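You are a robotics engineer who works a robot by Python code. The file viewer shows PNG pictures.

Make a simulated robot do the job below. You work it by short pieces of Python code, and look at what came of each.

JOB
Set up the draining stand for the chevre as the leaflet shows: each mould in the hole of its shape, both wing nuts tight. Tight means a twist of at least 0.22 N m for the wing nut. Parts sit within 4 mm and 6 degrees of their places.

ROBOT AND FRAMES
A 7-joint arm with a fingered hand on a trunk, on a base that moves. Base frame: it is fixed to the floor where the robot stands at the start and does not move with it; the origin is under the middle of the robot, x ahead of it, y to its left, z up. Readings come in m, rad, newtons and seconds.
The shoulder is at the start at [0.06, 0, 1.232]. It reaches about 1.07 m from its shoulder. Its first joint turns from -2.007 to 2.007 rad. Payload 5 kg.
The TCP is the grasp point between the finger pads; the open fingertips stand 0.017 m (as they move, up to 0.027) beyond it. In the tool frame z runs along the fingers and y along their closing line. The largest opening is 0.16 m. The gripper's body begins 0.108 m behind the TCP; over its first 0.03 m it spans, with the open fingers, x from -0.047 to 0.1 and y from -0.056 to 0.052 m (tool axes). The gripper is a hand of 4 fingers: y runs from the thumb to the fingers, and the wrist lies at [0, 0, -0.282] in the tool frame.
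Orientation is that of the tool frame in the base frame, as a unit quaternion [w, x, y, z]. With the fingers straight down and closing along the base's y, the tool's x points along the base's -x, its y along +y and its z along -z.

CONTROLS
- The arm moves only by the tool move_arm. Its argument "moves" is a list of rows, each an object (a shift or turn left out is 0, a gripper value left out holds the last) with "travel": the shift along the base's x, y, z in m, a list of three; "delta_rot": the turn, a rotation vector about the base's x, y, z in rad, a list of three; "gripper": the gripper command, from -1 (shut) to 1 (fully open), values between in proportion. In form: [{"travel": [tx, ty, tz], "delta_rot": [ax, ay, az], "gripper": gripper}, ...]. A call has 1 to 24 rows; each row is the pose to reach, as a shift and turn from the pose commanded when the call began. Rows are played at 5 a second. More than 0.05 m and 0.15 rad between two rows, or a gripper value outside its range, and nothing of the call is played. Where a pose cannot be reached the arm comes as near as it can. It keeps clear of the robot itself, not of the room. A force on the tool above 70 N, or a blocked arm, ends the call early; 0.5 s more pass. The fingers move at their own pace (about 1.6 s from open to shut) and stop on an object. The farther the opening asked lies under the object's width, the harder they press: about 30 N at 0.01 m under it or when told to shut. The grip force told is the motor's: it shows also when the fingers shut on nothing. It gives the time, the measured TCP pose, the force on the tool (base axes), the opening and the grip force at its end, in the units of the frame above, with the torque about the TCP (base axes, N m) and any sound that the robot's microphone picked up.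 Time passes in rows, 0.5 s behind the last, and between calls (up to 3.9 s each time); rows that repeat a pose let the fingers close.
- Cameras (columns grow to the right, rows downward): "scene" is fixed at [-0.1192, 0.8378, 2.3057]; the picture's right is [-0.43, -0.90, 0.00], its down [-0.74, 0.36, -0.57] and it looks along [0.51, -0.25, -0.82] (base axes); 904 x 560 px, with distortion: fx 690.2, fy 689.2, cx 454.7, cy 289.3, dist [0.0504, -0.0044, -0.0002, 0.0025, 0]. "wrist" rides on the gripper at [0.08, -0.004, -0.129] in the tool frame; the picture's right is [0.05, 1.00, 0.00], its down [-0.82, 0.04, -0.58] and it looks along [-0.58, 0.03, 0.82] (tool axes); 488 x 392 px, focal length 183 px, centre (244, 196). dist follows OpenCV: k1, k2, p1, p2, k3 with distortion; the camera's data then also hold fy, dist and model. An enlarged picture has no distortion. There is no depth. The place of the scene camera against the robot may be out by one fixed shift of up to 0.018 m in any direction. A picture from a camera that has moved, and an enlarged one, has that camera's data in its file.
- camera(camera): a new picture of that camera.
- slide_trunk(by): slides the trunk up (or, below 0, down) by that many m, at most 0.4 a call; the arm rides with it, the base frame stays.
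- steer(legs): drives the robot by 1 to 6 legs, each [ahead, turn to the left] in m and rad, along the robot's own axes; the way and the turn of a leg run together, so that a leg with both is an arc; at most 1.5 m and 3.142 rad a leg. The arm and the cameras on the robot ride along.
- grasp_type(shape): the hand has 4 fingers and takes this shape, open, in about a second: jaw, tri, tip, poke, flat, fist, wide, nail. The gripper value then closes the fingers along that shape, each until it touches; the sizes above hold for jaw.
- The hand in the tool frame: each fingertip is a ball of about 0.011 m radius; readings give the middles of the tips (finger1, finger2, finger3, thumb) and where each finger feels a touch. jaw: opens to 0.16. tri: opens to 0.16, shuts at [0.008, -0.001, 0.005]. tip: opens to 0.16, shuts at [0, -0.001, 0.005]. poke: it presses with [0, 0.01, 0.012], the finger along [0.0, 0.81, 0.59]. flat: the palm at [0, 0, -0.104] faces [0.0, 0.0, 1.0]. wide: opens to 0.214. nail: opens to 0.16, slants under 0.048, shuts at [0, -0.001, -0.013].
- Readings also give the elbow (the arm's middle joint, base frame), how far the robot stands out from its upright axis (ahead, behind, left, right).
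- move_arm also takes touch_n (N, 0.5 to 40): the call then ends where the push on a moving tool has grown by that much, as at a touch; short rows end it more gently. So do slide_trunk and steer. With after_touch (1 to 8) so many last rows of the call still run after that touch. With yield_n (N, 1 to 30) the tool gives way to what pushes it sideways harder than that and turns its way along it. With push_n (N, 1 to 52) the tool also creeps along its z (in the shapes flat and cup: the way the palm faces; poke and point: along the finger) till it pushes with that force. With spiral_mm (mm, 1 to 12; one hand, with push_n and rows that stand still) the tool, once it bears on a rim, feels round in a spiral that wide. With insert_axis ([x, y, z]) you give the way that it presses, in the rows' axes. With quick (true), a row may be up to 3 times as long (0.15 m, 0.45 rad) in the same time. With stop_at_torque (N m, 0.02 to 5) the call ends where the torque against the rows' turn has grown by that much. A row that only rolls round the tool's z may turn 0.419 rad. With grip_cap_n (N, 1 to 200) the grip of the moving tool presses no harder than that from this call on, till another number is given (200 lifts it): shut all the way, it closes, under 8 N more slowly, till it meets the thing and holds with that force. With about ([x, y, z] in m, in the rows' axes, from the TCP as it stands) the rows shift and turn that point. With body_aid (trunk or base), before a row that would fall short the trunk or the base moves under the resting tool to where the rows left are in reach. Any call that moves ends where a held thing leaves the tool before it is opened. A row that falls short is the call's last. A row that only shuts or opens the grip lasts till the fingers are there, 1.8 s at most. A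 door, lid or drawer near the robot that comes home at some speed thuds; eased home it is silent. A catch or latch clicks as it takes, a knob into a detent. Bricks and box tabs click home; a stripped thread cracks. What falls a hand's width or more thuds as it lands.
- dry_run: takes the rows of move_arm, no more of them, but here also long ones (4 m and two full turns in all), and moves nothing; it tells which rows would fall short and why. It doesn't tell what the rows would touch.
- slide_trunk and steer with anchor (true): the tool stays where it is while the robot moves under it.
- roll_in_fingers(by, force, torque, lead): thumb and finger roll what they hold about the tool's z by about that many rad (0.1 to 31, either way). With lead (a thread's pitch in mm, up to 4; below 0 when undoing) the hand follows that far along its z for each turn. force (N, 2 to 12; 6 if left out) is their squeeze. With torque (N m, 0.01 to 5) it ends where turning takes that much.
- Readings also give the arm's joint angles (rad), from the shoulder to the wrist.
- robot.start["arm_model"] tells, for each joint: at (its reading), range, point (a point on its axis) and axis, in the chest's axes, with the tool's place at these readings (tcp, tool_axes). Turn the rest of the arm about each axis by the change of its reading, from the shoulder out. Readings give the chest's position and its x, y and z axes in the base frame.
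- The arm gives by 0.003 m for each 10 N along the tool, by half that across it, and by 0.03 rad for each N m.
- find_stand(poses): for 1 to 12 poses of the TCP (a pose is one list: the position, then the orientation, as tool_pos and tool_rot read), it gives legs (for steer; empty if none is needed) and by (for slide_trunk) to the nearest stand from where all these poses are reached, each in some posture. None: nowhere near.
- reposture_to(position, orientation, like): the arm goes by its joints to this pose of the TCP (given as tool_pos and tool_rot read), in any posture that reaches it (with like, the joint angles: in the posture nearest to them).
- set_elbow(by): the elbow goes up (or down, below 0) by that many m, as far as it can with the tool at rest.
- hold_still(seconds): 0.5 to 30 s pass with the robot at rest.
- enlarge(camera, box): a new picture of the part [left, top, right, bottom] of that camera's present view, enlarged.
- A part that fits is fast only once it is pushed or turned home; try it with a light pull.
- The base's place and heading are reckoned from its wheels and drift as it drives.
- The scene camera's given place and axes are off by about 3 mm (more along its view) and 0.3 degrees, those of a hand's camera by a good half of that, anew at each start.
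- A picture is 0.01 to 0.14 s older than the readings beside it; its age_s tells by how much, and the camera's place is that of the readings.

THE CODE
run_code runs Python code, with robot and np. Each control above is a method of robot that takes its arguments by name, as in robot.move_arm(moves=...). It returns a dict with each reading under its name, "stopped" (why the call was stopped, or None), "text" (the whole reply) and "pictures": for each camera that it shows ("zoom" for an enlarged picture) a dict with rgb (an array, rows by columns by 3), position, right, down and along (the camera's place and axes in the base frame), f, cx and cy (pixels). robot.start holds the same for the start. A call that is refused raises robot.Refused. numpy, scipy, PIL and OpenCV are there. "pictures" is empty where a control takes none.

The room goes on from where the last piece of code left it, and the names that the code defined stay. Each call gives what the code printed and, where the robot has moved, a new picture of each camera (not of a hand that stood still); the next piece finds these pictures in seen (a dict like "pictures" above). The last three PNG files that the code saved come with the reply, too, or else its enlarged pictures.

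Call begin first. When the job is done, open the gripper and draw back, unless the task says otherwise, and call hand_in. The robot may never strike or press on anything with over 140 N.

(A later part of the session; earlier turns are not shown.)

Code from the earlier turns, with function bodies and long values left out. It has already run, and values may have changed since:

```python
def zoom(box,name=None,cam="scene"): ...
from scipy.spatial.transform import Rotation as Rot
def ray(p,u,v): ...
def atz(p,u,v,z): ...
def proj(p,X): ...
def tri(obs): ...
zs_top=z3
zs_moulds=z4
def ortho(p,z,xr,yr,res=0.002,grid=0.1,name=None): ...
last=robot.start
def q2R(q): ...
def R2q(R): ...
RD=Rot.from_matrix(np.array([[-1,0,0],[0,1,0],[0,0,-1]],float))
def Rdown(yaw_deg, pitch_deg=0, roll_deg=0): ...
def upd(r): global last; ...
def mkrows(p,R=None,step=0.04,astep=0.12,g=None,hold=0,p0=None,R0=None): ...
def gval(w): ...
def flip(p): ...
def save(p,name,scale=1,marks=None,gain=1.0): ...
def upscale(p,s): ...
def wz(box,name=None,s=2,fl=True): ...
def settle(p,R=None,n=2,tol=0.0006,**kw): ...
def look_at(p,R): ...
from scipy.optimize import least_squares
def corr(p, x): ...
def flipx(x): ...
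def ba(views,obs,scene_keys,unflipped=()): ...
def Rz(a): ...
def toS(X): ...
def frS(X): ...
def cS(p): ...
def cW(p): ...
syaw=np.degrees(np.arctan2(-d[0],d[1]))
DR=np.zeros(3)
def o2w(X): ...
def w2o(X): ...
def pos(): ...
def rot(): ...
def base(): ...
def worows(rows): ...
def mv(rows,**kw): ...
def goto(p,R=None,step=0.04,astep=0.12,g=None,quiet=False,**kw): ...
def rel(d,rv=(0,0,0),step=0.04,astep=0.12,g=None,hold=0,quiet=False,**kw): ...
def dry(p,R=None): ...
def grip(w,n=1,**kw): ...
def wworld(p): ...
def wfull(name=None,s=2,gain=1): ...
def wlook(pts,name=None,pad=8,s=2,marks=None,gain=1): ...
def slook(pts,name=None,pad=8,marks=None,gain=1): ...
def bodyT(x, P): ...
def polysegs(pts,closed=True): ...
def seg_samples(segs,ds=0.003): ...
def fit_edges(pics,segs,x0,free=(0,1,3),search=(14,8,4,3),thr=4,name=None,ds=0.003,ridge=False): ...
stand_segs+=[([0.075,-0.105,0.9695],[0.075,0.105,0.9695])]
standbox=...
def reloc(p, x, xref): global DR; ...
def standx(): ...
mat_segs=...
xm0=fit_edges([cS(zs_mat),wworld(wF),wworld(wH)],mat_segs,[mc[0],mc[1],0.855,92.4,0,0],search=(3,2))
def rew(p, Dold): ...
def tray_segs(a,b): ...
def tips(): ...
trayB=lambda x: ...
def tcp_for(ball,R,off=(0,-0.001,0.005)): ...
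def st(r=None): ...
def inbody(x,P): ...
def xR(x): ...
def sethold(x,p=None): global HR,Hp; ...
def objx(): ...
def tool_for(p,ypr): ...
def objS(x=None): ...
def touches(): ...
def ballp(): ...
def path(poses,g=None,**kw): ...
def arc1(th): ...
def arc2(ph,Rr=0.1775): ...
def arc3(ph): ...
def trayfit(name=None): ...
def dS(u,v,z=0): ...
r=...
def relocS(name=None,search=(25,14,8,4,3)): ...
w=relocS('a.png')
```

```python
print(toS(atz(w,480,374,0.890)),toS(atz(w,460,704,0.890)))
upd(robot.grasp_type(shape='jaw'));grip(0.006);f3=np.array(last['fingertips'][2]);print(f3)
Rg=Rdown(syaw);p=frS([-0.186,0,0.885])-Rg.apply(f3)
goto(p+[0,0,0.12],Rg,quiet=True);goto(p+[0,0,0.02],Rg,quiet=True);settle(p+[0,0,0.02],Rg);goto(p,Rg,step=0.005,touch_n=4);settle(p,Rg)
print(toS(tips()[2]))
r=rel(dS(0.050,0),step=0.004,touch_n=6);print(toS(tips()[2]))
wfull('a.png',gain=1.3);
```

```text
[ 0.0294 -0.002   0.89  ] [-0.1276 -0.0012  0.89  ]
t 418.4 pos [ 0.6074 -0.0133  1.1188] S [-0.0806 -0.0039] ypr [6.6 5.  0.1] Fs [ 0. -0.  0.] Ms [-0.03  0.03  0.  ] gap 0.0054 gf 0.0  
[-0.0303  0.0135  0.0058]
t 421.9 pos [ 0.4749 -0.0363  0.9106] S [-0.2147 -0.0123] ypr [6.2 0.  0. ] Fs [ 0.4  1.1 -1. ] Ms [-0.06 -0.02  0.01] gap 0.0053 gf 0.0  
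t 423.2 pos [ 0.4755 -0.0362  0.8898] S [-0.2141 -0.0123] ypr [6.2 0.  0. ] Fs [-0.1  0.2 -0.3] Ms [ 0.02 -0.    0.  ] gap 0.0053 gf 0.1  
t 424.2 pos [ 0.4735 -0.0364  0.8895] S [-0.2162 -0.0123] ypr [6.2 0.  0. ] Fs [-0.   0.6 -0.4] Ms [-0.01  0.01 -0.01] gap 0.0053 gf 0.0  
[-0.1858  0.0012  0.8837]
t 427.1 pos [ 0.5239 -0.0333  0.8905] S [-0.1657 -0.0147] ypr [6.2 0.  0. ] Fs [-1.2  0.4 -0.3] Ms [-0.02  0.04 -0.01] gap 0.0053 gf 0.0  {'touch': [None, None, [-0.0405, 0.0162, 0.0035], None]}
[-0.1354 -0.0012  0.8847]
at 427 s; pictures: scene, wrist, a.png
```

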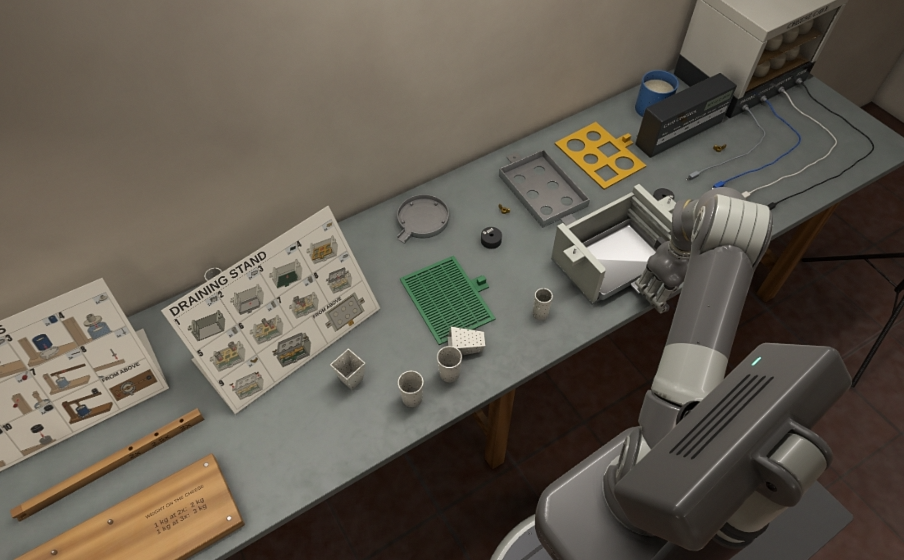

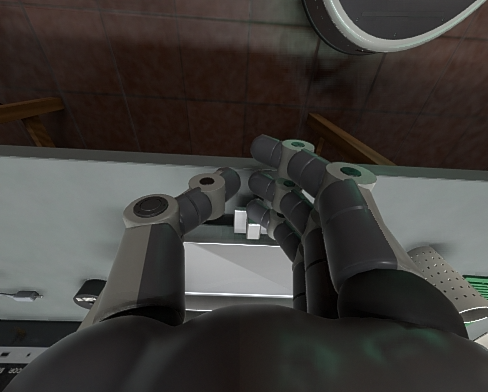

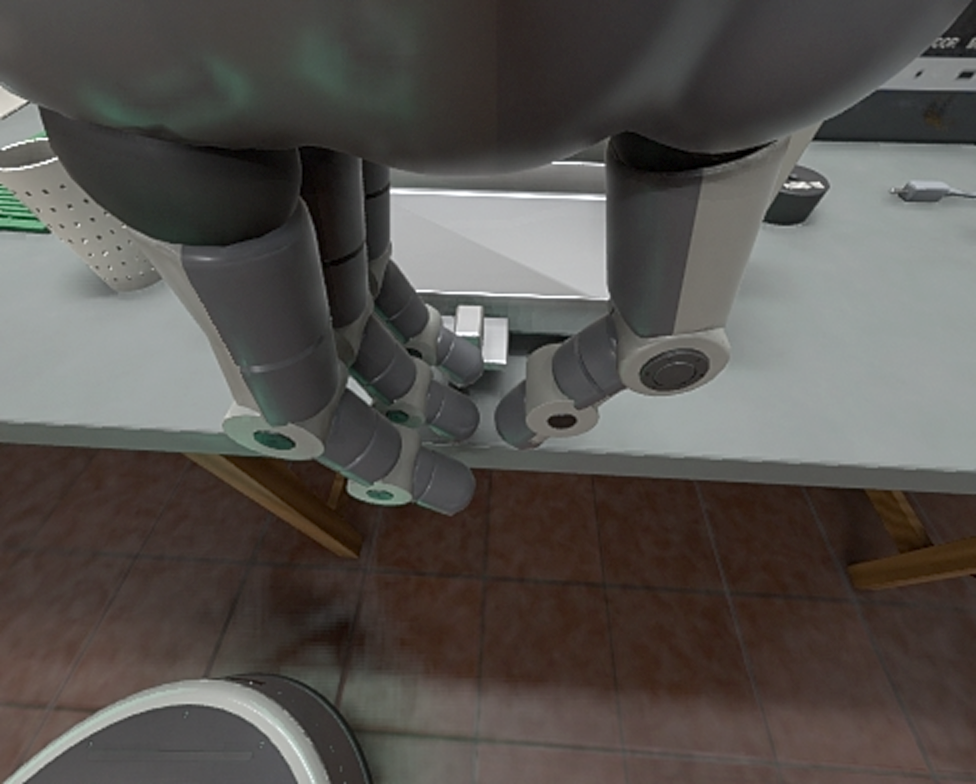

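```python
r=rel(dS(0.018,0.001),step=0.001,touch_n=3.5);print(toS(tips()[2]))
rel(dS(-0.02,0),step=0.01,quiet=True);rel([0,0,0.2],quiet=True)
upd(robot.grasp_type(shape='wide'))
look_at(frS([-0.06,0,1.12]),Rdown(syaw,-10))
w=relocS()
xt=fit_edges([w],[([0.078,-0.09,0],[0.078,0.09,0]),([-0.078,-0.09,0],[-0.078,0.09,0])],np.r_[frS([-0.004,0,0.890]),syaw,0,0],free=(0,3),search=(10,6,4,3),ridge=True,thr=6,name='a.png');print(objS(xt))
```

```text
t 430.9 pos [ 0.5358 -0.0312  0.889 ] S [-0.1536 -0.0139] ypr [6.2 0.  0. ] Fs [-2.6 -1.2  1.1] Ms [0.03 0.02 0.  ] gap 0.0054 gf 0.0 STOP: stopped in row 16: the force on the tool changed by as much as was asked; the commanded pose now lies on the row's line, as far along as the tool got {'touch': [None, None, [-0.0387, 0.0153, 0.0041], None], 'stopped in row 16': "the force on the tool changed by as much as was asked; the commanded pose now lies on the row's line, as far along as the tool got"}
[-0.1233 -0.0004  0.8832]
t 435.7 pos [ 0.6288 -0.0065  1.1197] S [-0.0585  0.0005] ypr [ 5.9 10.  -0.4] Fs [-0.1  0.5  0. ] Ms [-0.03 -0.05 -0.01] gap 0.2126 gf 0.0  
fit [ 0.6876 -0.0024  0.      6.2888  0.      0.    ] n 348 of 348 inl 347 med 0.32
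DR [ 0.0134  0.0066 -0.4096]
fit [ 0.6833 -0.001   0.89    6.2597  0.      0.    ] n 111 of 120 inl 90 med 0.55
[-0.0037 -0.      0.89   -0.0229  0.      0.    ]
at 436 s; pictures: scene, wrist, a.png
```

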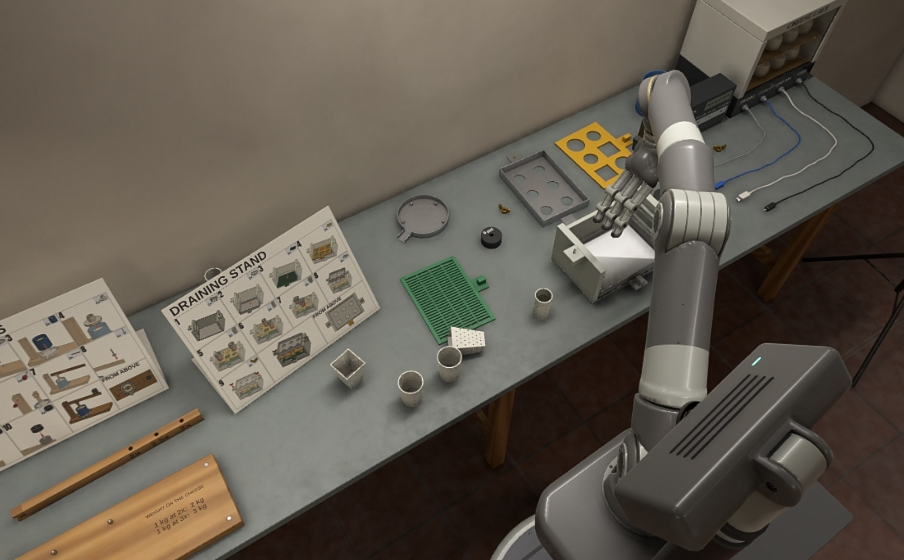

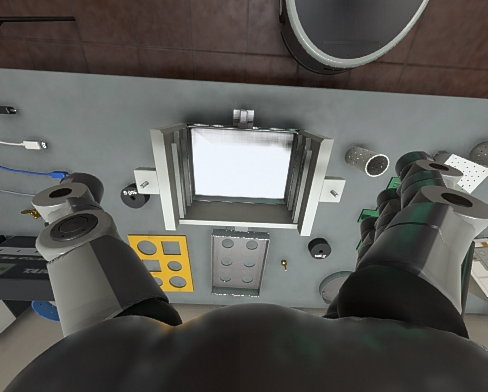

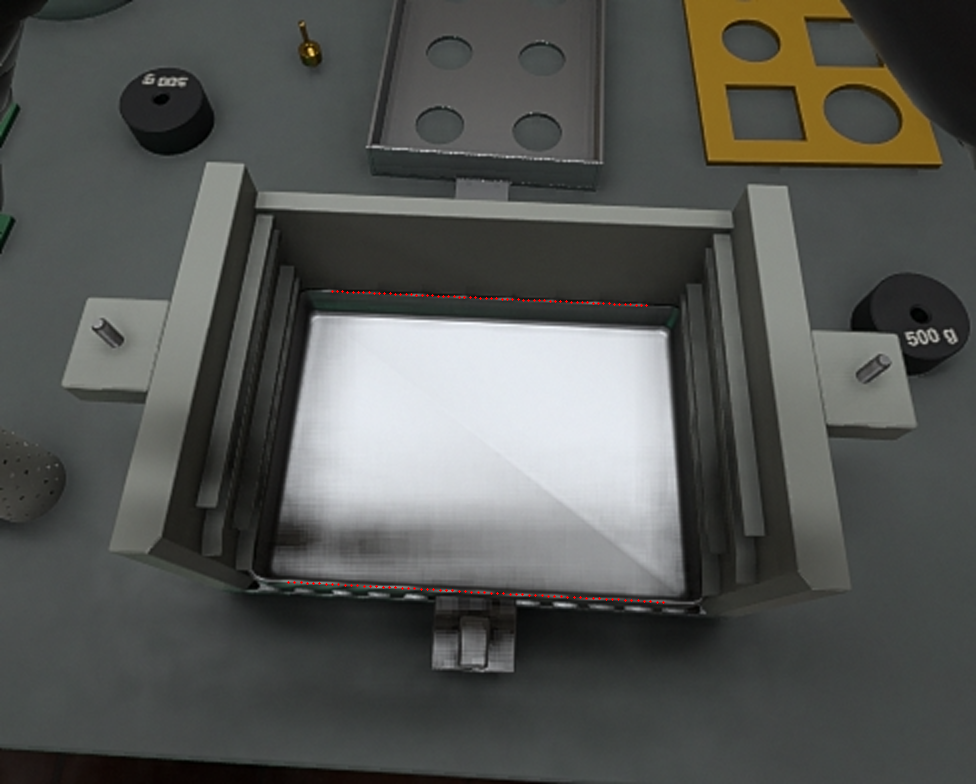

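```python
look_at([0.62,0.43,1.09],Rdown(2,-5))
mb=[[0.88,0.52,0.85],[0.88,0.33,0.85],[0.55,0.55,0.85],[0.55,0.33,0.85]]
m1=wlook(mb,'a.png')
fit_edges([m1],mat_segs,xm0,search=(6,4,3))
look_at([0.66,0.33,1.06],Rdown(70,10))
m2=wlook([[0.70,0.5,0.85],[0.70,0.36,0.85],[0.55,0.55,0.9],[0.55,0.36,0.85]],'b.png')
m3=slook([[0.70,0.5,0.85],[0.70,0.36,0.85],[0.55,0.55,0.9],[0.55,0.36,0.85]],'c.png')
```

```text
t 438.9 pos [0.6213 0.4307 1.0943] S [-0.0182  0.4359] ypr [2.6 5.2 0. ] Fs [0.1 0.1 0.3] Ms [-0.01  0.06 -0.02] gap 0.2126 gf 0.1  
fit [ 0.7643  0.4365  0.855  92.0567  0.      0.    ] n 229 of 235 inl 226 med 0.38
t 442.0 pos [0.6547 0.3296 1.057 ] S [0.004  0.3317] ypr [70.1 -9.8 -0. ] Fs [ 0.3 -0.3  0. ] Ms [-0.03  0.02  0.  ] gap 0.2126 gf 0.0
at 442 s; pictures: scene, wrist, a.png, b.png, c.png
```

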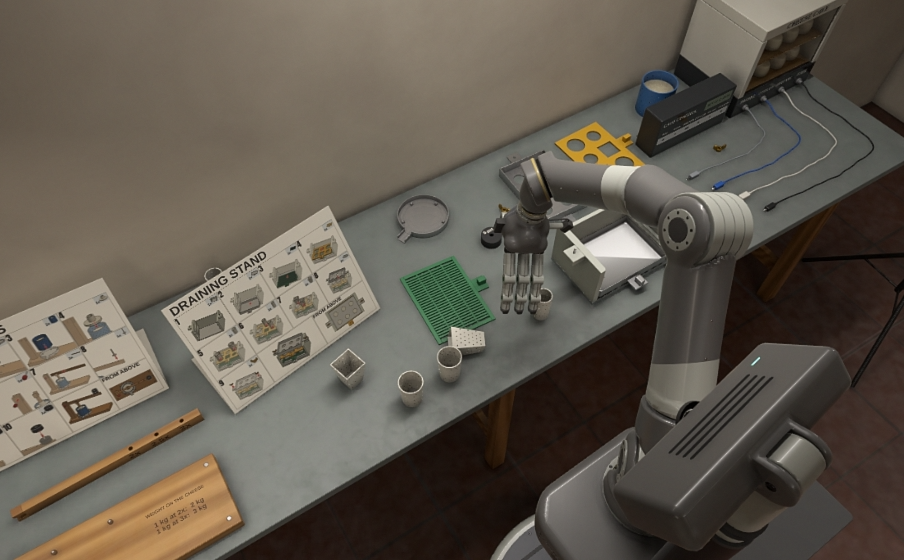

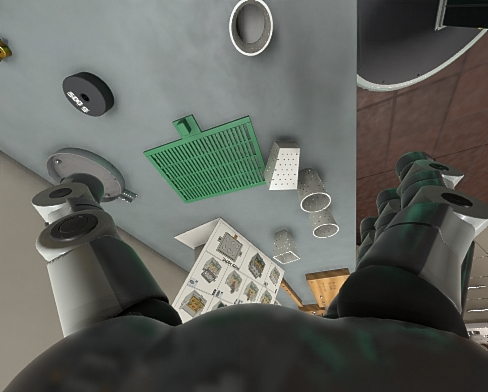

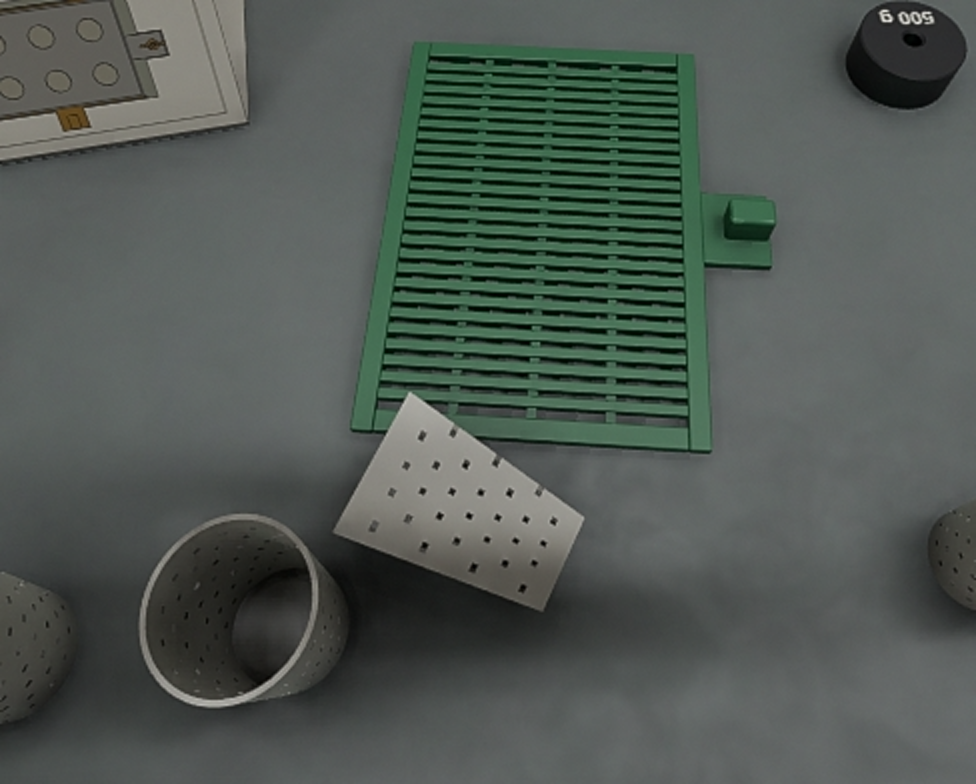

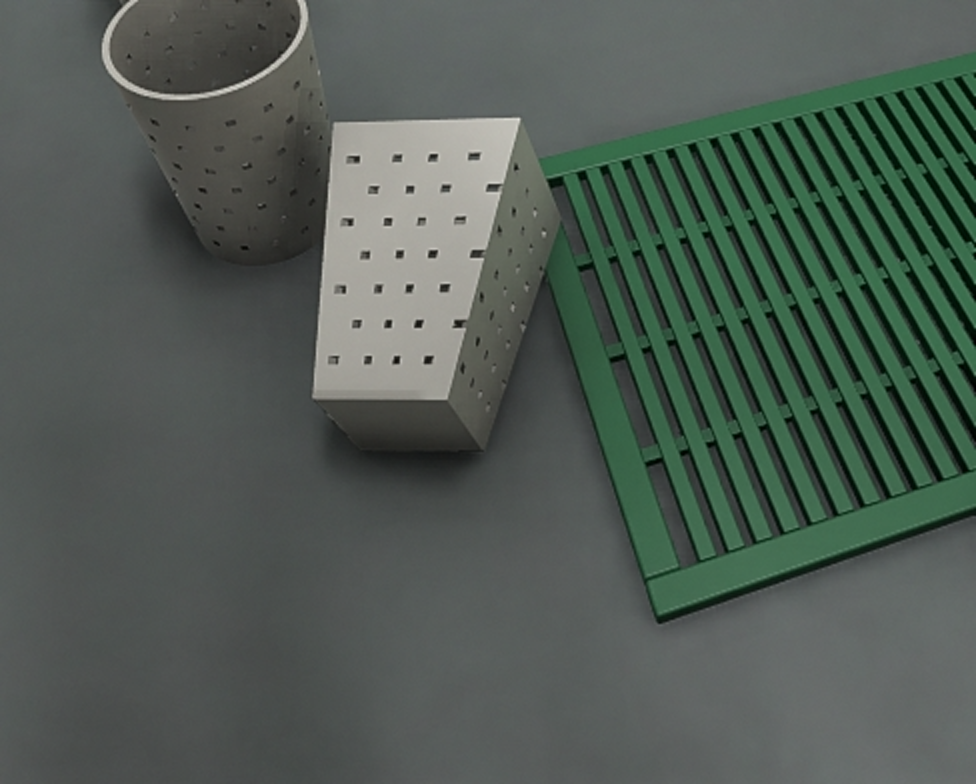

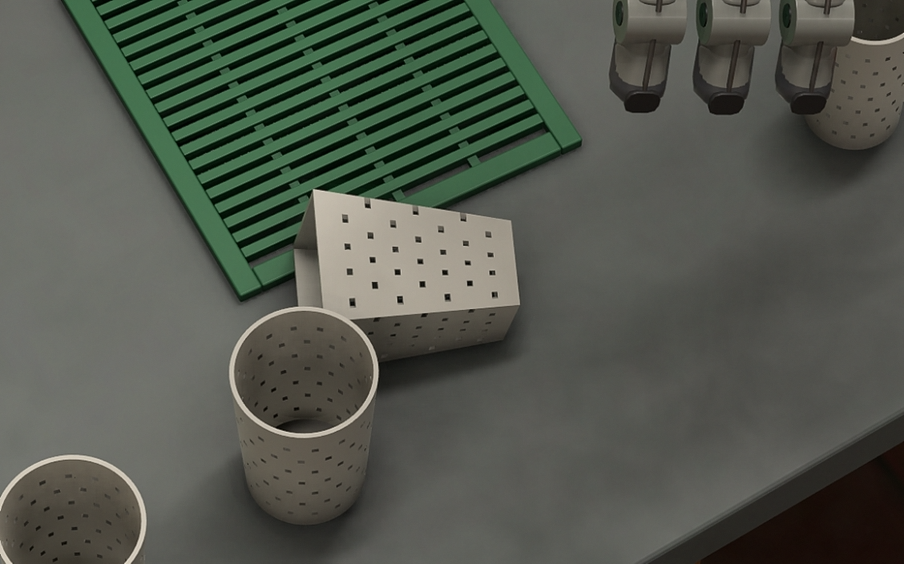

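```python
A=tri([(m1,409,392),(m2,520,118),(m3,314,190)]);B=tri([(m1,333,531),(m2,333,122)]);C=tri([(m1,543,611),(m2,313,399),(m3,520,304)]);D=tri([(m1,585,518),(m2,448,400),(m3,511,221)])
for q in(A,B,C,D):print(q)
A,B,C,D=A[0],B[0],C[0],D[0]
print(np.linalg.norm(A-B),np.linalg.norm(C-D),np.linalg.norm((A+B-C-D)/2))
def circ_segs(r,z=0,n=24): return polysegs([[r*np.cos(t),r*np.sin(t),z] for t in np.arange(n)*2*np.pi/n])
def round_mould(p,uvs,z=0.930):
    P=np.array([atz(p,*uv,z) for uv in uvs])[:,:2]
    s=np.linalg.lstsq(np.c_[2*P,np.ones(len(P))],(P**2).sum(1),rcond=None)[0];return s[:2],np.sqrt(s[2]+s[0]**2+s[1]**2)
so=cS(zs_moulds)
print('R1',round_mould(so,[(423,326),(468,286),(513,326),(468,365)]),round_mould(m1,[(140,620),(245,514),(319,600),(213,708)]))
print('R2',round_mould(so,[(282,416),(328,375),(374,416),(328,458)]))
print('r1',round_mould(so,[(777,102),(808,76),(841,102),(810,128)]))
st_=cS(zs_top)
print('big hole',round_mould(st_,[(437,158),(477,129),(521,158),(481,188)],0.855),round_mould(st_,[(654,238),(694,210),(739,241),(699,271)],0.855))
print('small hole',round_mould(st_,[(513,219),(545,196),(580,220),(548,244)],0.855),round_mould(st_,[(526,116),(557,95),(591,118),(560,140)],0.855))
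for sq in([(562,277),(620,245),(671,291),(613,323)],[(574,171),(630,142),(680,185),(624,215)]):
    P=np.array([atz(st_,*uv,0.855) for uv in sq]);print(P.mean(0),np.linalg.norm(P-np.roll(P,1,0),axis=1))
```

```text
(array([0.6514, 0.4776, 0.9135]), [0.0003585597796382094, 0.0003120591965560158, 0.00023645344259822423])
(array([0.6002, 0.4972, 0.9072]), [0.0005011509647608898, 0.0005011509647609188])
(array([0.584 , 0.4208, 0.8868]), [0.0004416602837728635, 0.0005688430333784724, 0.00023304197296104365])
(array([0.6169, 0.408 , 0.8908]), [0.0003457882005263662, 0.0004067875843908588, 0.00029469187738405574])
0.055120022499500994 0.0355826219737908 0.08021730582916402
R1 (array([0.5723, 0.5196]), 0.028046032128238498) (array([0.5719, 0.5197]), 0.027865025072186335)
R2 (array([0.5527, 0.6236]), 0.02808972879372888)
r1 (array([0.6252, 0.2443]), 0.020965362526358486)
big hole (array([ 1.0908, -0.1415]), 0.02753420809382965) (array([ 0.9654, -0.2278]), 0.02723263473616291)
small hole (array([ 1.0233, -0.1511]), 0.02164658987043129) (array([ 1.1006, -0.2091]), 0.02145685372843645)
[ 0.9554 -0.1606  0.855 ] [0.0485 0.0493 0.0489 0.0487]
[ 1.0327 -0.2186  0.855 ] [0.0489 0.0482 0.0486 0.0483]
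at 442 s; pictures: none, as the robot has not moved
```

```python
def unit(v): return np.array(v,float)/np.linalg.norm(v)
def lying(A,B,C,D):
    e=unit(unit(A-B)+unit(D-C));f=unit((A+B-C-D)/2);f=unit(f-e*(f@e));n=np.cross(e,f);n*=np.sign(n[2])
    t=np.arctan(0.01/0.08);a=f*np.cos(t)-n*np.sin(t);up=n*np.cos(t)+f*np.sin(t)
    bot=(C+D)/2-up*0.0178
    return bot,a,e,up
bot,a,e,up=lying(A,B,C,D);print(bot,a,e,up)
hd=np.degrees(np.arctan2(a[1],a[0]))
def Rfrom(y,z):
    z=unit(z);y=unit(y-z*(y@z));return Rot.from_matrix(np.stack([np.cross(y,z),y,z],1))
Rg=Rfrom(e,-up*0.5+np.array([0,0,-0.5]));print((Rg*RD.inv()).as_euler('ZYX',degrees=True))
ball=bot+a*0.022+[0,0,0.002];pg=tcp_for(ball,Rg)
goto([0.62,0.40,1.08],Rdown(-20),quiet=True);goto(pg+[0,0,0.16],Rg,quiet=True)
upd(robot.grasp_type(shape='tri'));grip(0.062)
goto(pg+[0,0,0.06],Rg,quiet=True);settle(pg+[0,0,0.06],Rg)
wlook([ball+[0.06,0.06,0],ball-[0.06,0.06,0],ball+[-0.06,0.08,0.05]],'a.png',marks=[A,B,C,D],gain=1.2);
```

```text
[0.6033 0.4162 0.8713] [0.3405 0.9285 0.1482] [ 0.9267 -0.3581  0.1142] [-0.1591 -0.0985  0.9823]
[-110.6345    4.2758    3.2871]
t 451.9 pos [0.6105 0.4354 1.042 ] S [-0.0283  0.4417] ypr [-110.7    4.2    3.6] Fs [-0.1 -0.   0.1] Ms [ 0.02  0.02 -0.02] gap 0.0619 gf 0.0  
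t 454.1 pos [0.6123 0.4351 0.9405] S [-0.0266  0.4412] ypr [-110.6    4.6    3.6] Fs [ 0.1 -0.9  0.4] Ms [ 0.01 -0.   -0.03] gap 0.062 gf 0.0
at 454 s; pictures: scene, wrist, a.png
```

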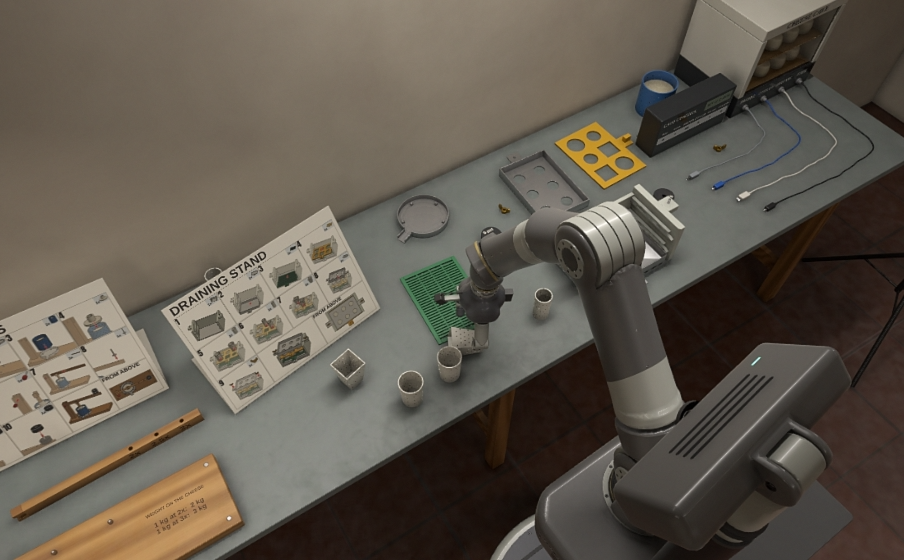

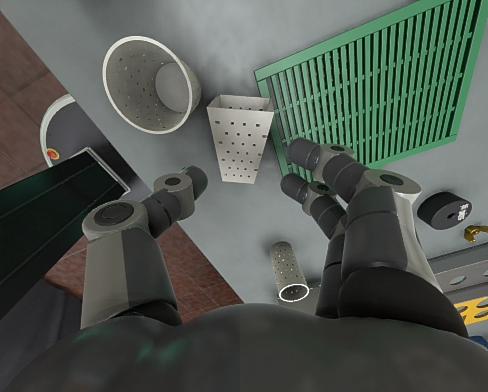

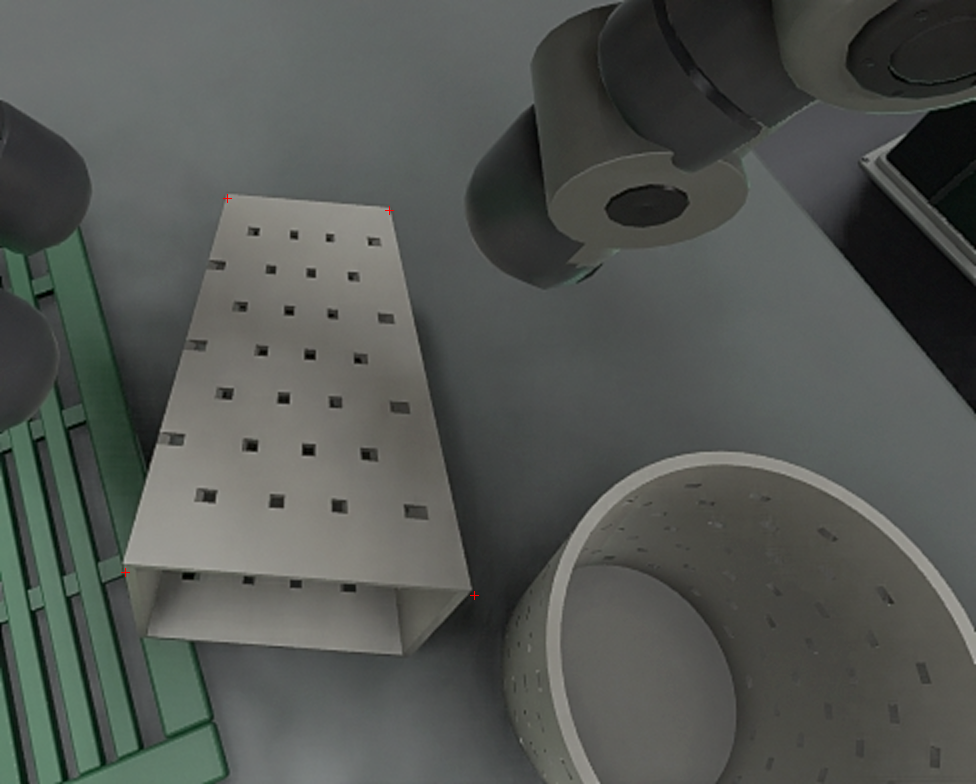

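```python
goto(pg,Rg,step=0.005,touch_n=3)
grip(0.05);grip(0.0,n=4,grip_cap_n=8)
rel([0,-0.004,0.02],step=0.005)
wfull('a.png',gain=1.2)
Rn=Rdown(-105,-2,-3)
goto(pos()+[-0.018,-0.07,0],Rn,step=0.01)
wfull('b.png',gain=1.2);
```

```text
t 457.0 pos [0.6102 0.4336 0.8821] S [-0.0289  0.44  ] ypr [-110.6    3.9    3.6] Fs [ 0.2 -1.4 -0.5] Ms [ 0.01 -0.03  0.01] gap 0.062 gf 0.0  
t 458.1 pos [0.6104 0.4338 0.8818] S [-0.0286  0.4401] ypr [-110.7    3.9    3.6] Fs [ 0.  -0.2 -0. ] Ms [-0.   -0.01 -0.02] gap 0.0469 gf 0.1  
t 459.6 pos [0.6103 0.4338 0.8817] S [-0.0287  0.4401] ypr [-110.7    3.9    3.6] Fs [ 0.1 -0.1  0.1] Ms [-0.05  0.03 -0.01] gap 0.0385 gf 8.3  {'touch': [[0.0312, 0.0211, 0.0065], [-0.0004, 0.0207, 0.0055], None, [0.0018, -0.0212, 0.0025]]}
t 461.0 pos [0.6101 0.4304 0.9018] S [-0.0293  0.4368] ypr [-110.7    3.9    3.2] Fs [-0.7  0.4 -0.2] Ms [-0.02 -0.04  0.  ] gap 0.0385 gf 7.8  {'touch': [[0.0309, 0.0207, 0.006], [-0.0002, 0.0213, 0.0056], None, [0.0027, -0.021, 0.003]]}
t 463.1 pos [0.5931 0.3618 0.901 ] S [-0.0537  0.3705] ypr [-104.9    2.1   -2.7] Fs [-0.1 -0.5  0. ] Ms [-0.02  0.04 -0.02] gap 0.0385 gf 7.9  {'touch': [[0.0311, 0.0212, 0.0059], [0.0003, 0.0214, 0.006], None, [0.0015, -0.0205, 0.003]]}
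at 463 s; pictures: scene, wrist, a.png, b.png
```

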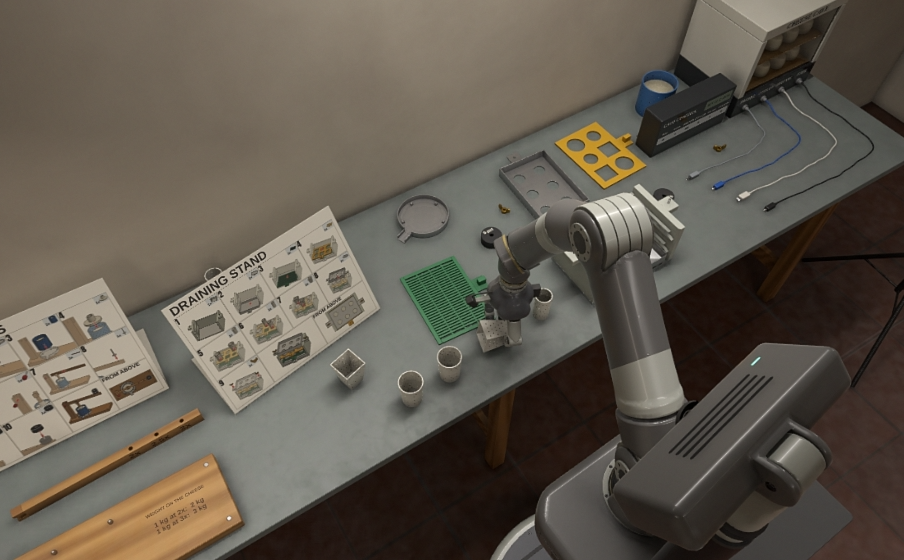

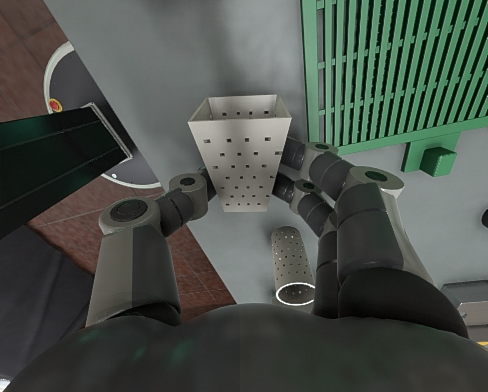

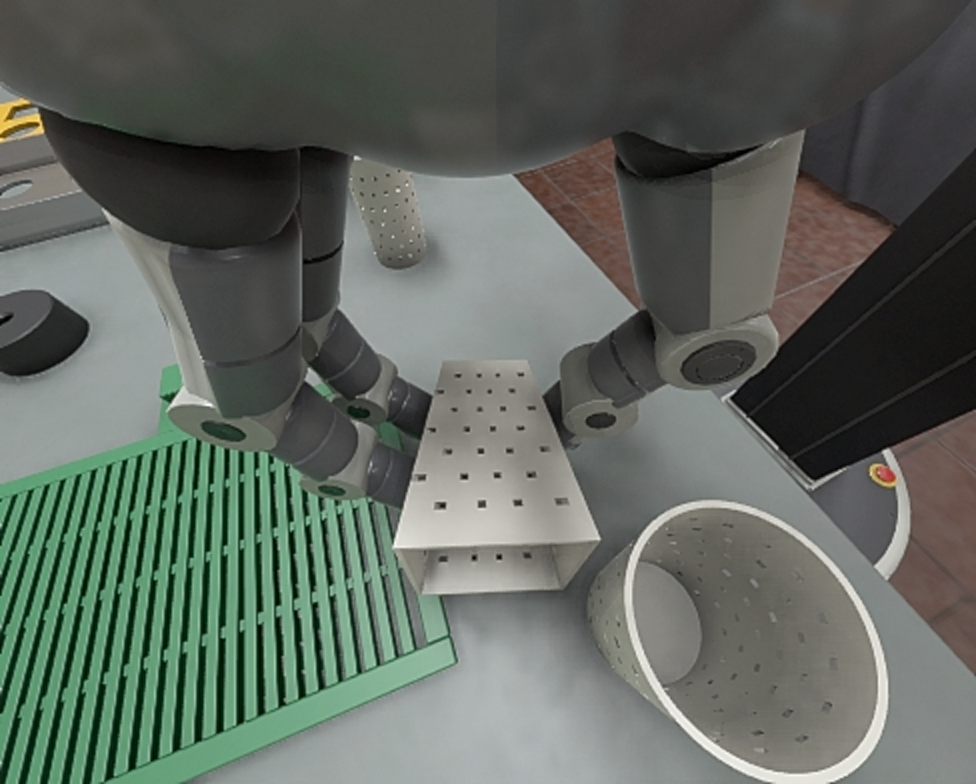

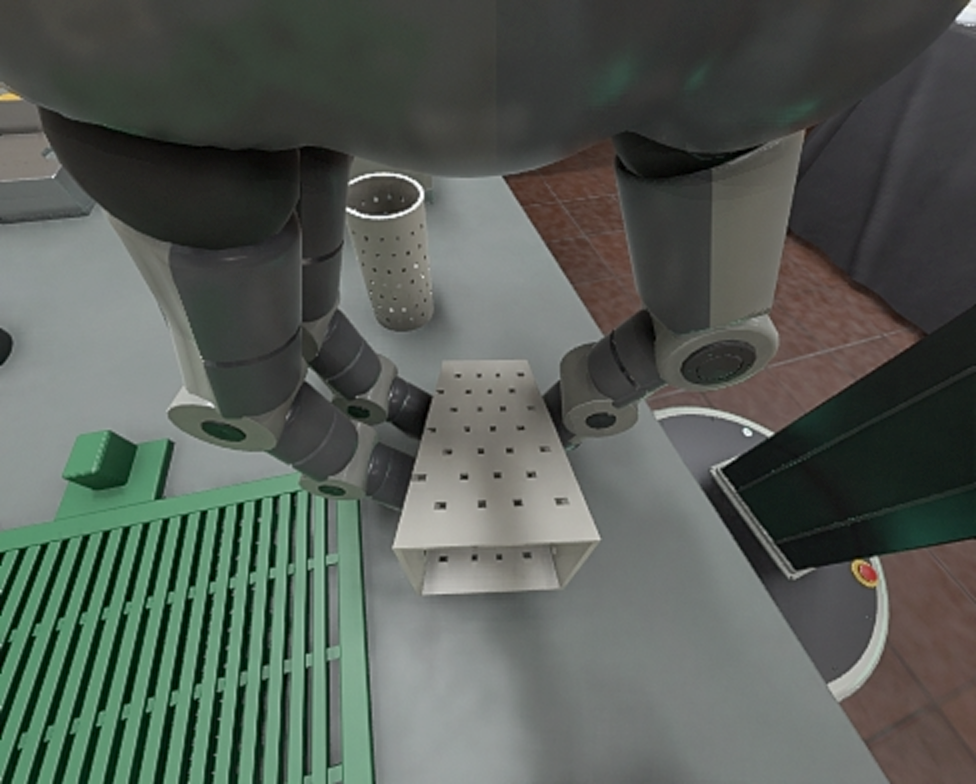

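```python
goto([pos()[0],pos()[1],0.8785],None,step=0.003,touch_n=2)
grip(0.066)
rel([0,0,0.08],step=0.02)
upd(robot.grasp_type(shape='jaw'));grip(0.08)
n1=wlook([[0.56,0.33,0.85],[0.64,0.44,0.9],[0.56,0.44,0.9],[0.63,0.33,0.85]],'a.png')
n2=slook([[0.56,0.33,0.85],[0.64,0.44,0.9],[0.56,0.44,0.9],[0.63,0.33,0.85]],'b.png')
```

```text
t 465.1 pos [0.5914 0.3598 0.878 ] S [-0.0556  0.3687] ypr [-104.8    1.9   -2.9] Fs [ 0.9  0.3 -0.1] Ms [-0.01  0.    0.  ] gap 0.0385 gf 7.7  {'touch': [[0.0314, 0.021, 0.0052], [-0.0004, 0.0209, 0.0059], None, [0.0022, -0.0204, 0.0026]]}
t 466.7 pos [0.5914 0.3599 0.8784] S [-0.0556  0.3688] ypr [-105.     2.    -2.8] Fs [-0.  -0.  -0.1] Ms [0.01 0.05 0.  ] gap 0.0647 gf 0.1  
t 468.0 pos [0.5931 0.3619 0.9604] S [-0.0537  0.3706] ypr [-105.     1.9   -2.7] Fs [ 0.2 -0.2 -0.1] Ms [-0.01  0.    0.01] gap 0.0654 gf 0.1  
t 471.2 pos [0.5932 0.3618 0.96  ] S [-0.0536  0.3705] ypr [-105.     2.    -2.8] Fs [0.1 0.1 0.2] Ms [0.   0.   0.03] gap 0.0803 gf 0.0
at 471 s; pictures: scene, wrist, a.png, b.png
```

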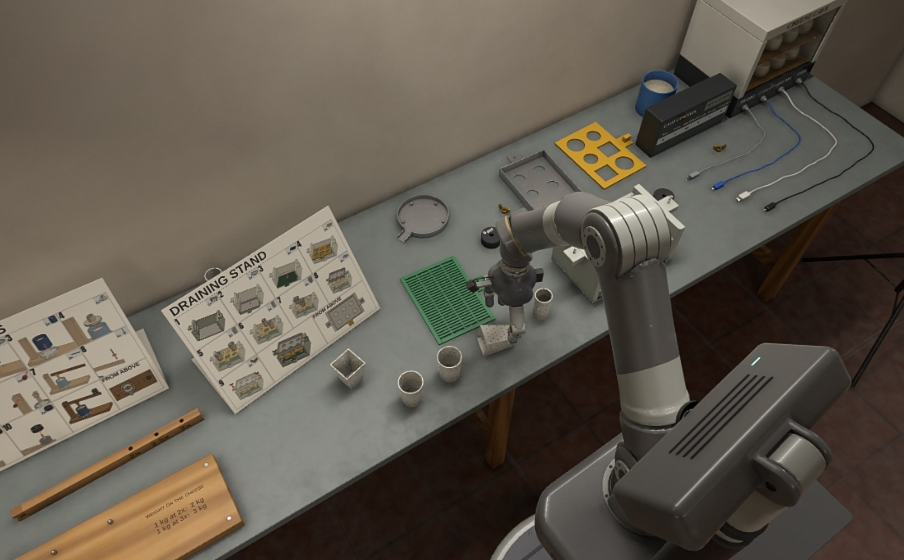

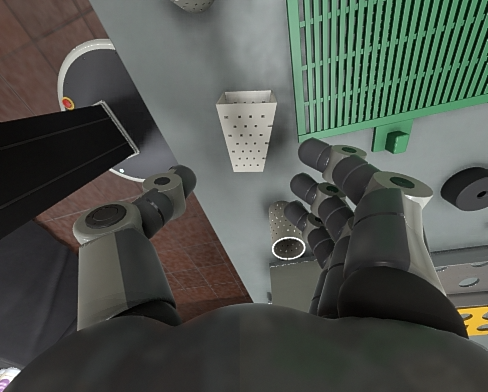

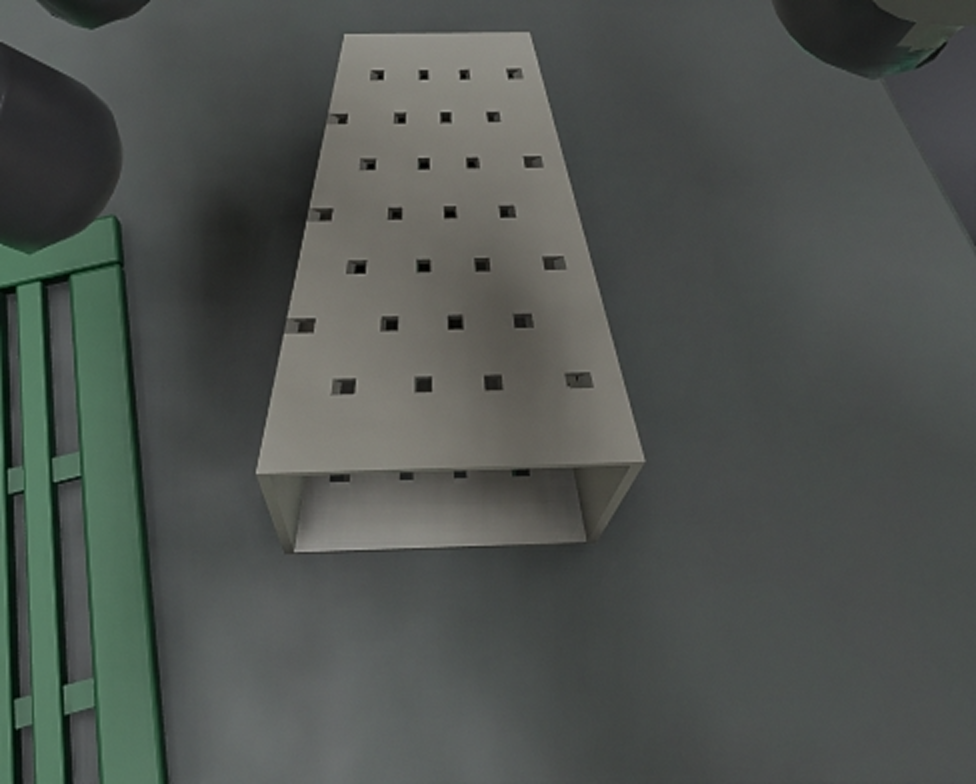

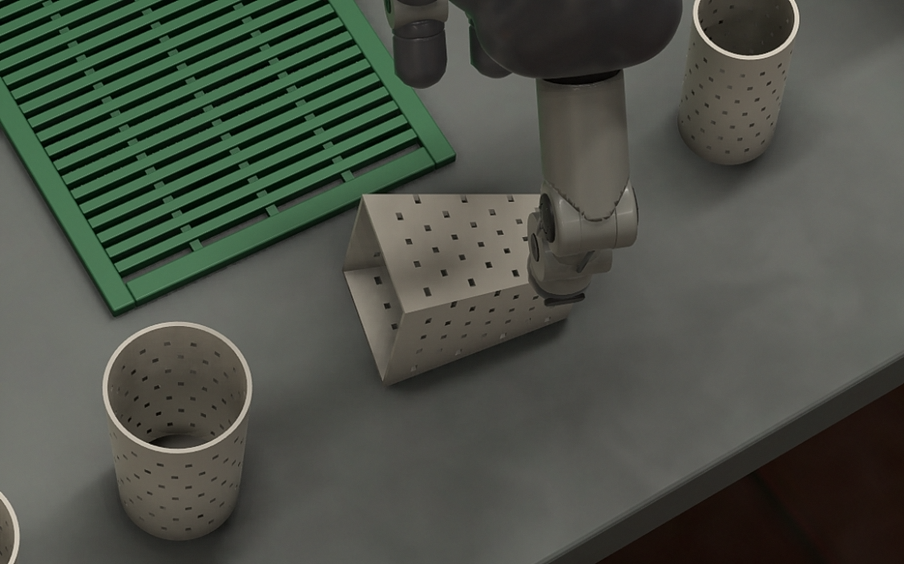

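```python
A,B=atz(n1,257,473,0.905),atz(n1,645,461,0.905);C,D=atz(n1,530,32,0.8853),atz(n1,344,33,0.8853)
print(np.linalg.norm(A-B),np.linalg.norm(C-D),np.linalg.norm((A+B-C-D)/2))
bot,a,e,up=lying(A,B,C,D);print(bot,a,e,up)
hd=np.degrees(np.arctan2(a[1],a[0]));Rg=Rdown(hd-180,15,1.5)
ball=bot+a*0.046+[0,0,0.002];pg=tcp_for(ball,Rg)
grip(0.072)
goto(pg+[0,0,0.05],Rg,quiet=True);settle(pg+[0,0,0.05],Rg);goto(pg,Rg,step=0.005,touch_n=3);print(tips())
grip(0.06);grip(0.0,n=4,grip_cap_n=10)
Rm=Rot.from_matrix(np.stack([e,np.cross(a,e),a],1));sethold(np.r_[bot,Rm.as_euler('ZYX',degrees=True)])
rel([0,0,0.17],step=0.015)
wfull('a.png',gain=1.2)
p,R=tool_for([0.55,0.84,0.87],[35-90,0,0]);print((R*RD.inv()).as_euler('ZYX',degrees=True),R.apply([0,0,1]),R.apply([1,0,0]))
p,R=tool_for([0.55,0.84,0.87],[35+90,0,0]);print((R*RD.inv()).as_euler('ZYX',degrees=True),R.apply([0,0,1]),R.apply([1,0,0]))
```

```text
0.05599403066285208 0.03626652461417513 0.08085835451382192
[0.5888 0.3408 0.8676] [0.1718 0.9776 0.1215] [ 0.9849 -0.1731  0.    ] [-0.021  -0.1196  0.9926]
t 472.0 pos [0.5932 0.3618 0.96  ] S [-0.0536  0.3705] ypr [-105.     2.    -2.8] Fs [-0.   0.1 -0.1] Ms [-0.04 -0.02  0.02] gap 0.0719 gf 0.0  
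t 474.0 pos [0.5969 0.3875 0.9317] S [-0.0471  0.3956] ypr [-100.   -15.1    1.7] Fs [ 0.1 -0.4 -0.1] Ms [-0.   -0.02  0.  ] gap 0.072 gf 0.0  
t 476.6 pos [0.5995 0.3862 0.8802] S [-0.0447  0.394 ] ypr [-100.   -15.     1.2] Fs [ 0.5  0.7 -0.5] Ms [-0.01 -0.03  0.02] gap 0.0719 gf 0.1  
[[0.649  0.4058 0.8677]
 [0.6456 0.3768 0.8742]
 [0.6404 0.3477 0.8831]
 [0.5515 0.3933 0.8745]]
t 477.5 pos [0.5996 0.3863 0.8804] S [-0.0446  0.3941] ypr [-99.9 -15.    1.2] Fs [-0.  -0.1 -0.1] Ms [ 0.03 -0.01  0.05] gap 0.0587 gf 0.0  
t 479.2 pos [0.5996 0.3863 0.8803] S [-0.0446  0.3941] ypr [-99.9 -15.    1.2] Fs [-0.1 -0.1  0.4] Ms [-0.01  0.02  0.04] gap 0.0427 gf 9.5  {'touch': [[0.0314, 0.0251, 0.0056], [0.0004, 0.0241, 0.0061], [-0.0305, 0.0198, 0.0058], [0.0021, -0.0255, 0.0046]]}
hold [-0.0418 -0.0033  0.0242] [ 89.92   1.19 -68.04]
t 482.1 pos [0.5989 0.387  1.0509] S [-0.0452  0.3949] ypr [-100.1  -14.9    1.3] Fs [ 0.1 -0.3 -0.4] Ms [-0.01 -0.05 -0.01] gap 0.0432 gf 9.9  {'touch': [[0.0307, 0.0253, 0.0064], [0.0011, 0.0231, 0.0061], [-0.03, 0.0201, 0.0047], [0.0015, -0.0257, 0.004]]}
[-144.7954   68.0405    1.3773] [ 0.7715  0.5149 -0.3738] [0.3056 0.2156 0.9274]
[35.2046 68.0405  1.3773] [-0.7715 -0.5149 -0.3738] [-0.3056 -0.2156  0.9274]
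at 482 s; pictures: scene, wrist, a.png
```

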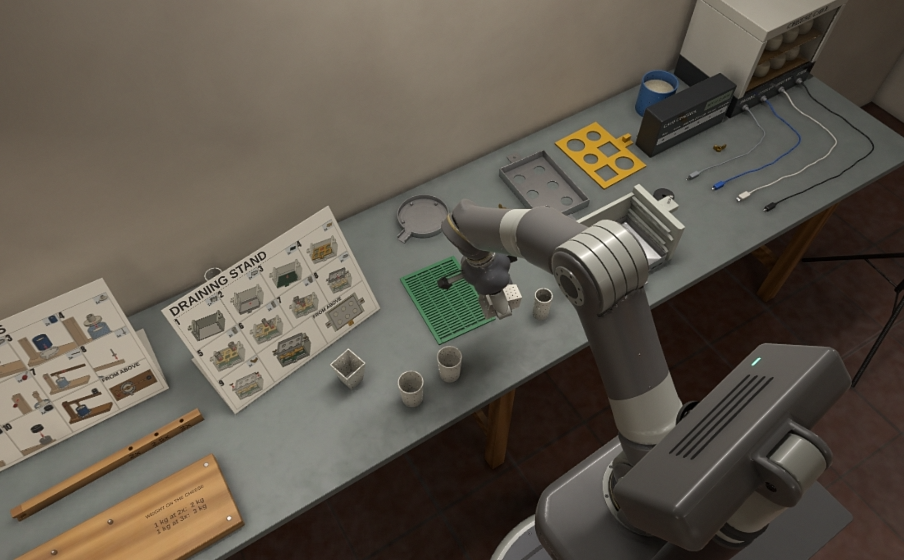

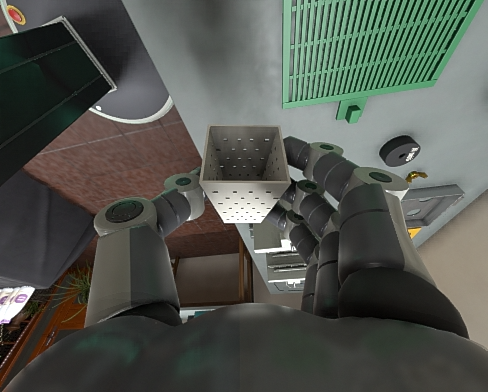

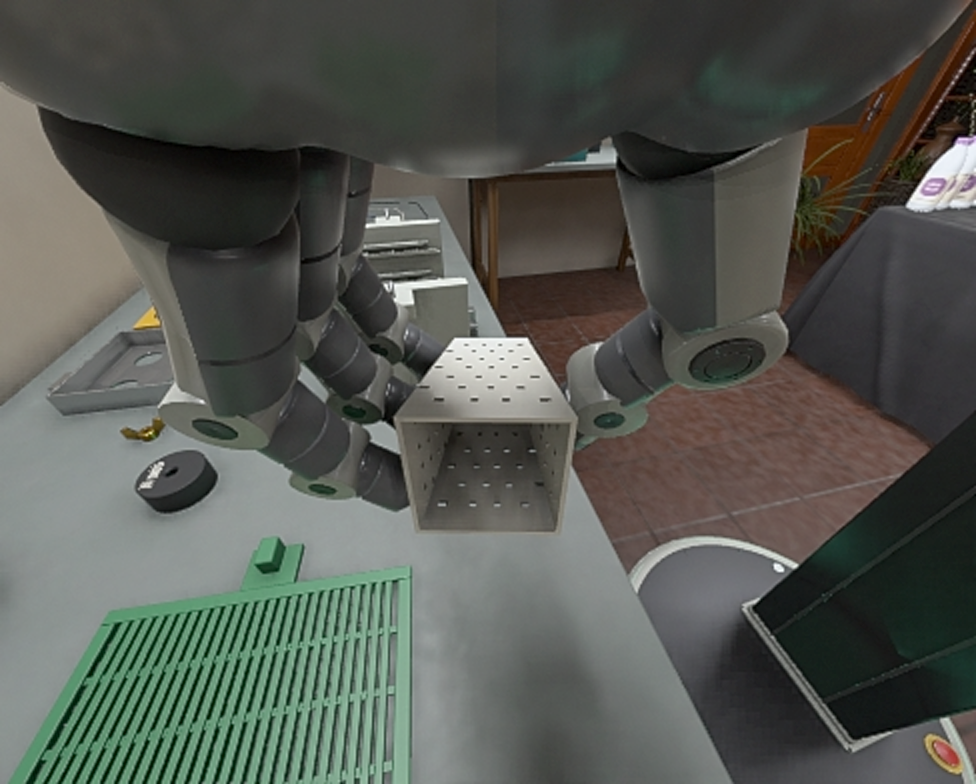

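```python
def pnp(p,P,uv,x0,free=range(6)):
    x=np.array(x0,float);free=list(free);P=np.array(P,float);uv=np.array(uv,float)
    def res(y):
        z=x.copy();z[free]=y;return (proj(p,bodyT(z,P))-uv).ravel()
    s=least_squares(res,x[free],x_scale=np.array([1e-3]*3+[0.3]*3)[free]);x[free]=s.x;print('pnp',x,np.abs(s.fun).max().round(1));return x
w=wfull();hT,hB=0.0278,0.0178
x=objx()
Ppts=[[hT,-hT,0.08],[-hT,-hT,0.08],[-hT,hT,0.08],[hT,hT,0.08],[hB,-hB,0],[-hB,-hB,0]]
print(proj(w,bodyT(x,np.array(Ppts))).round())
x=pnp(w,Ppts,[(395,418),(577,418),(561,533),(416,531),(453,337),(528,337)],x);sethold(x)
goto([0.53,0.80,1.10],Rdown(-145,0))
p,R=tool_for([0.55,0.84,1.0],[-55,0,0]);dry(p,R)
p2,R2=tool_for([0.55,0.84,0.852],[-55,0,0])
r=robot.dry_run(moves=worows(mkrows(p,R,0.2,0.5)+mkrows(p2,R2,9,9)));print(r['text'])
```

```text
[[397. 411.]
 [578. 417.]
 [559. 534.]
 [416. 526.]
 [461. 336.]
 [532. 338.]]
pnp [  0.5908   0.3423   1.0391  -7.9648   0.6514 -83.677 ] 2.0
hold [-0.0408 -0.0006  0.023 ] [ 92.19   1.35 -68.75]
t 484.7 pos [0.5268 0.7995 1.0965] S [-0.0717  0.8128] ypr [-144.8    0.     0.4] Fs [-0.  -0.4 -0.5] Ms [-0.   -0.02 -0.02] gap 0.0432 gf 10.7  {'touch': [[0.0312, 0.0253, 0.0063], [0.0003, 0.0228, 0.006], [-0.0299, 0.0205, 0.0053], [0.0015, -0.0252, 0.0039]]}
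dry: every row is in reach
every row is in reach
fingertips at the last pose, as now bent (base frame): [[0.562, 0.814, 0.925], [0.551, 0.81, 0.897], [0.541, 0.806, 0.869], [0.513, 0.864, 0.9]]
at 485 s; pictures: scene, wrist
```

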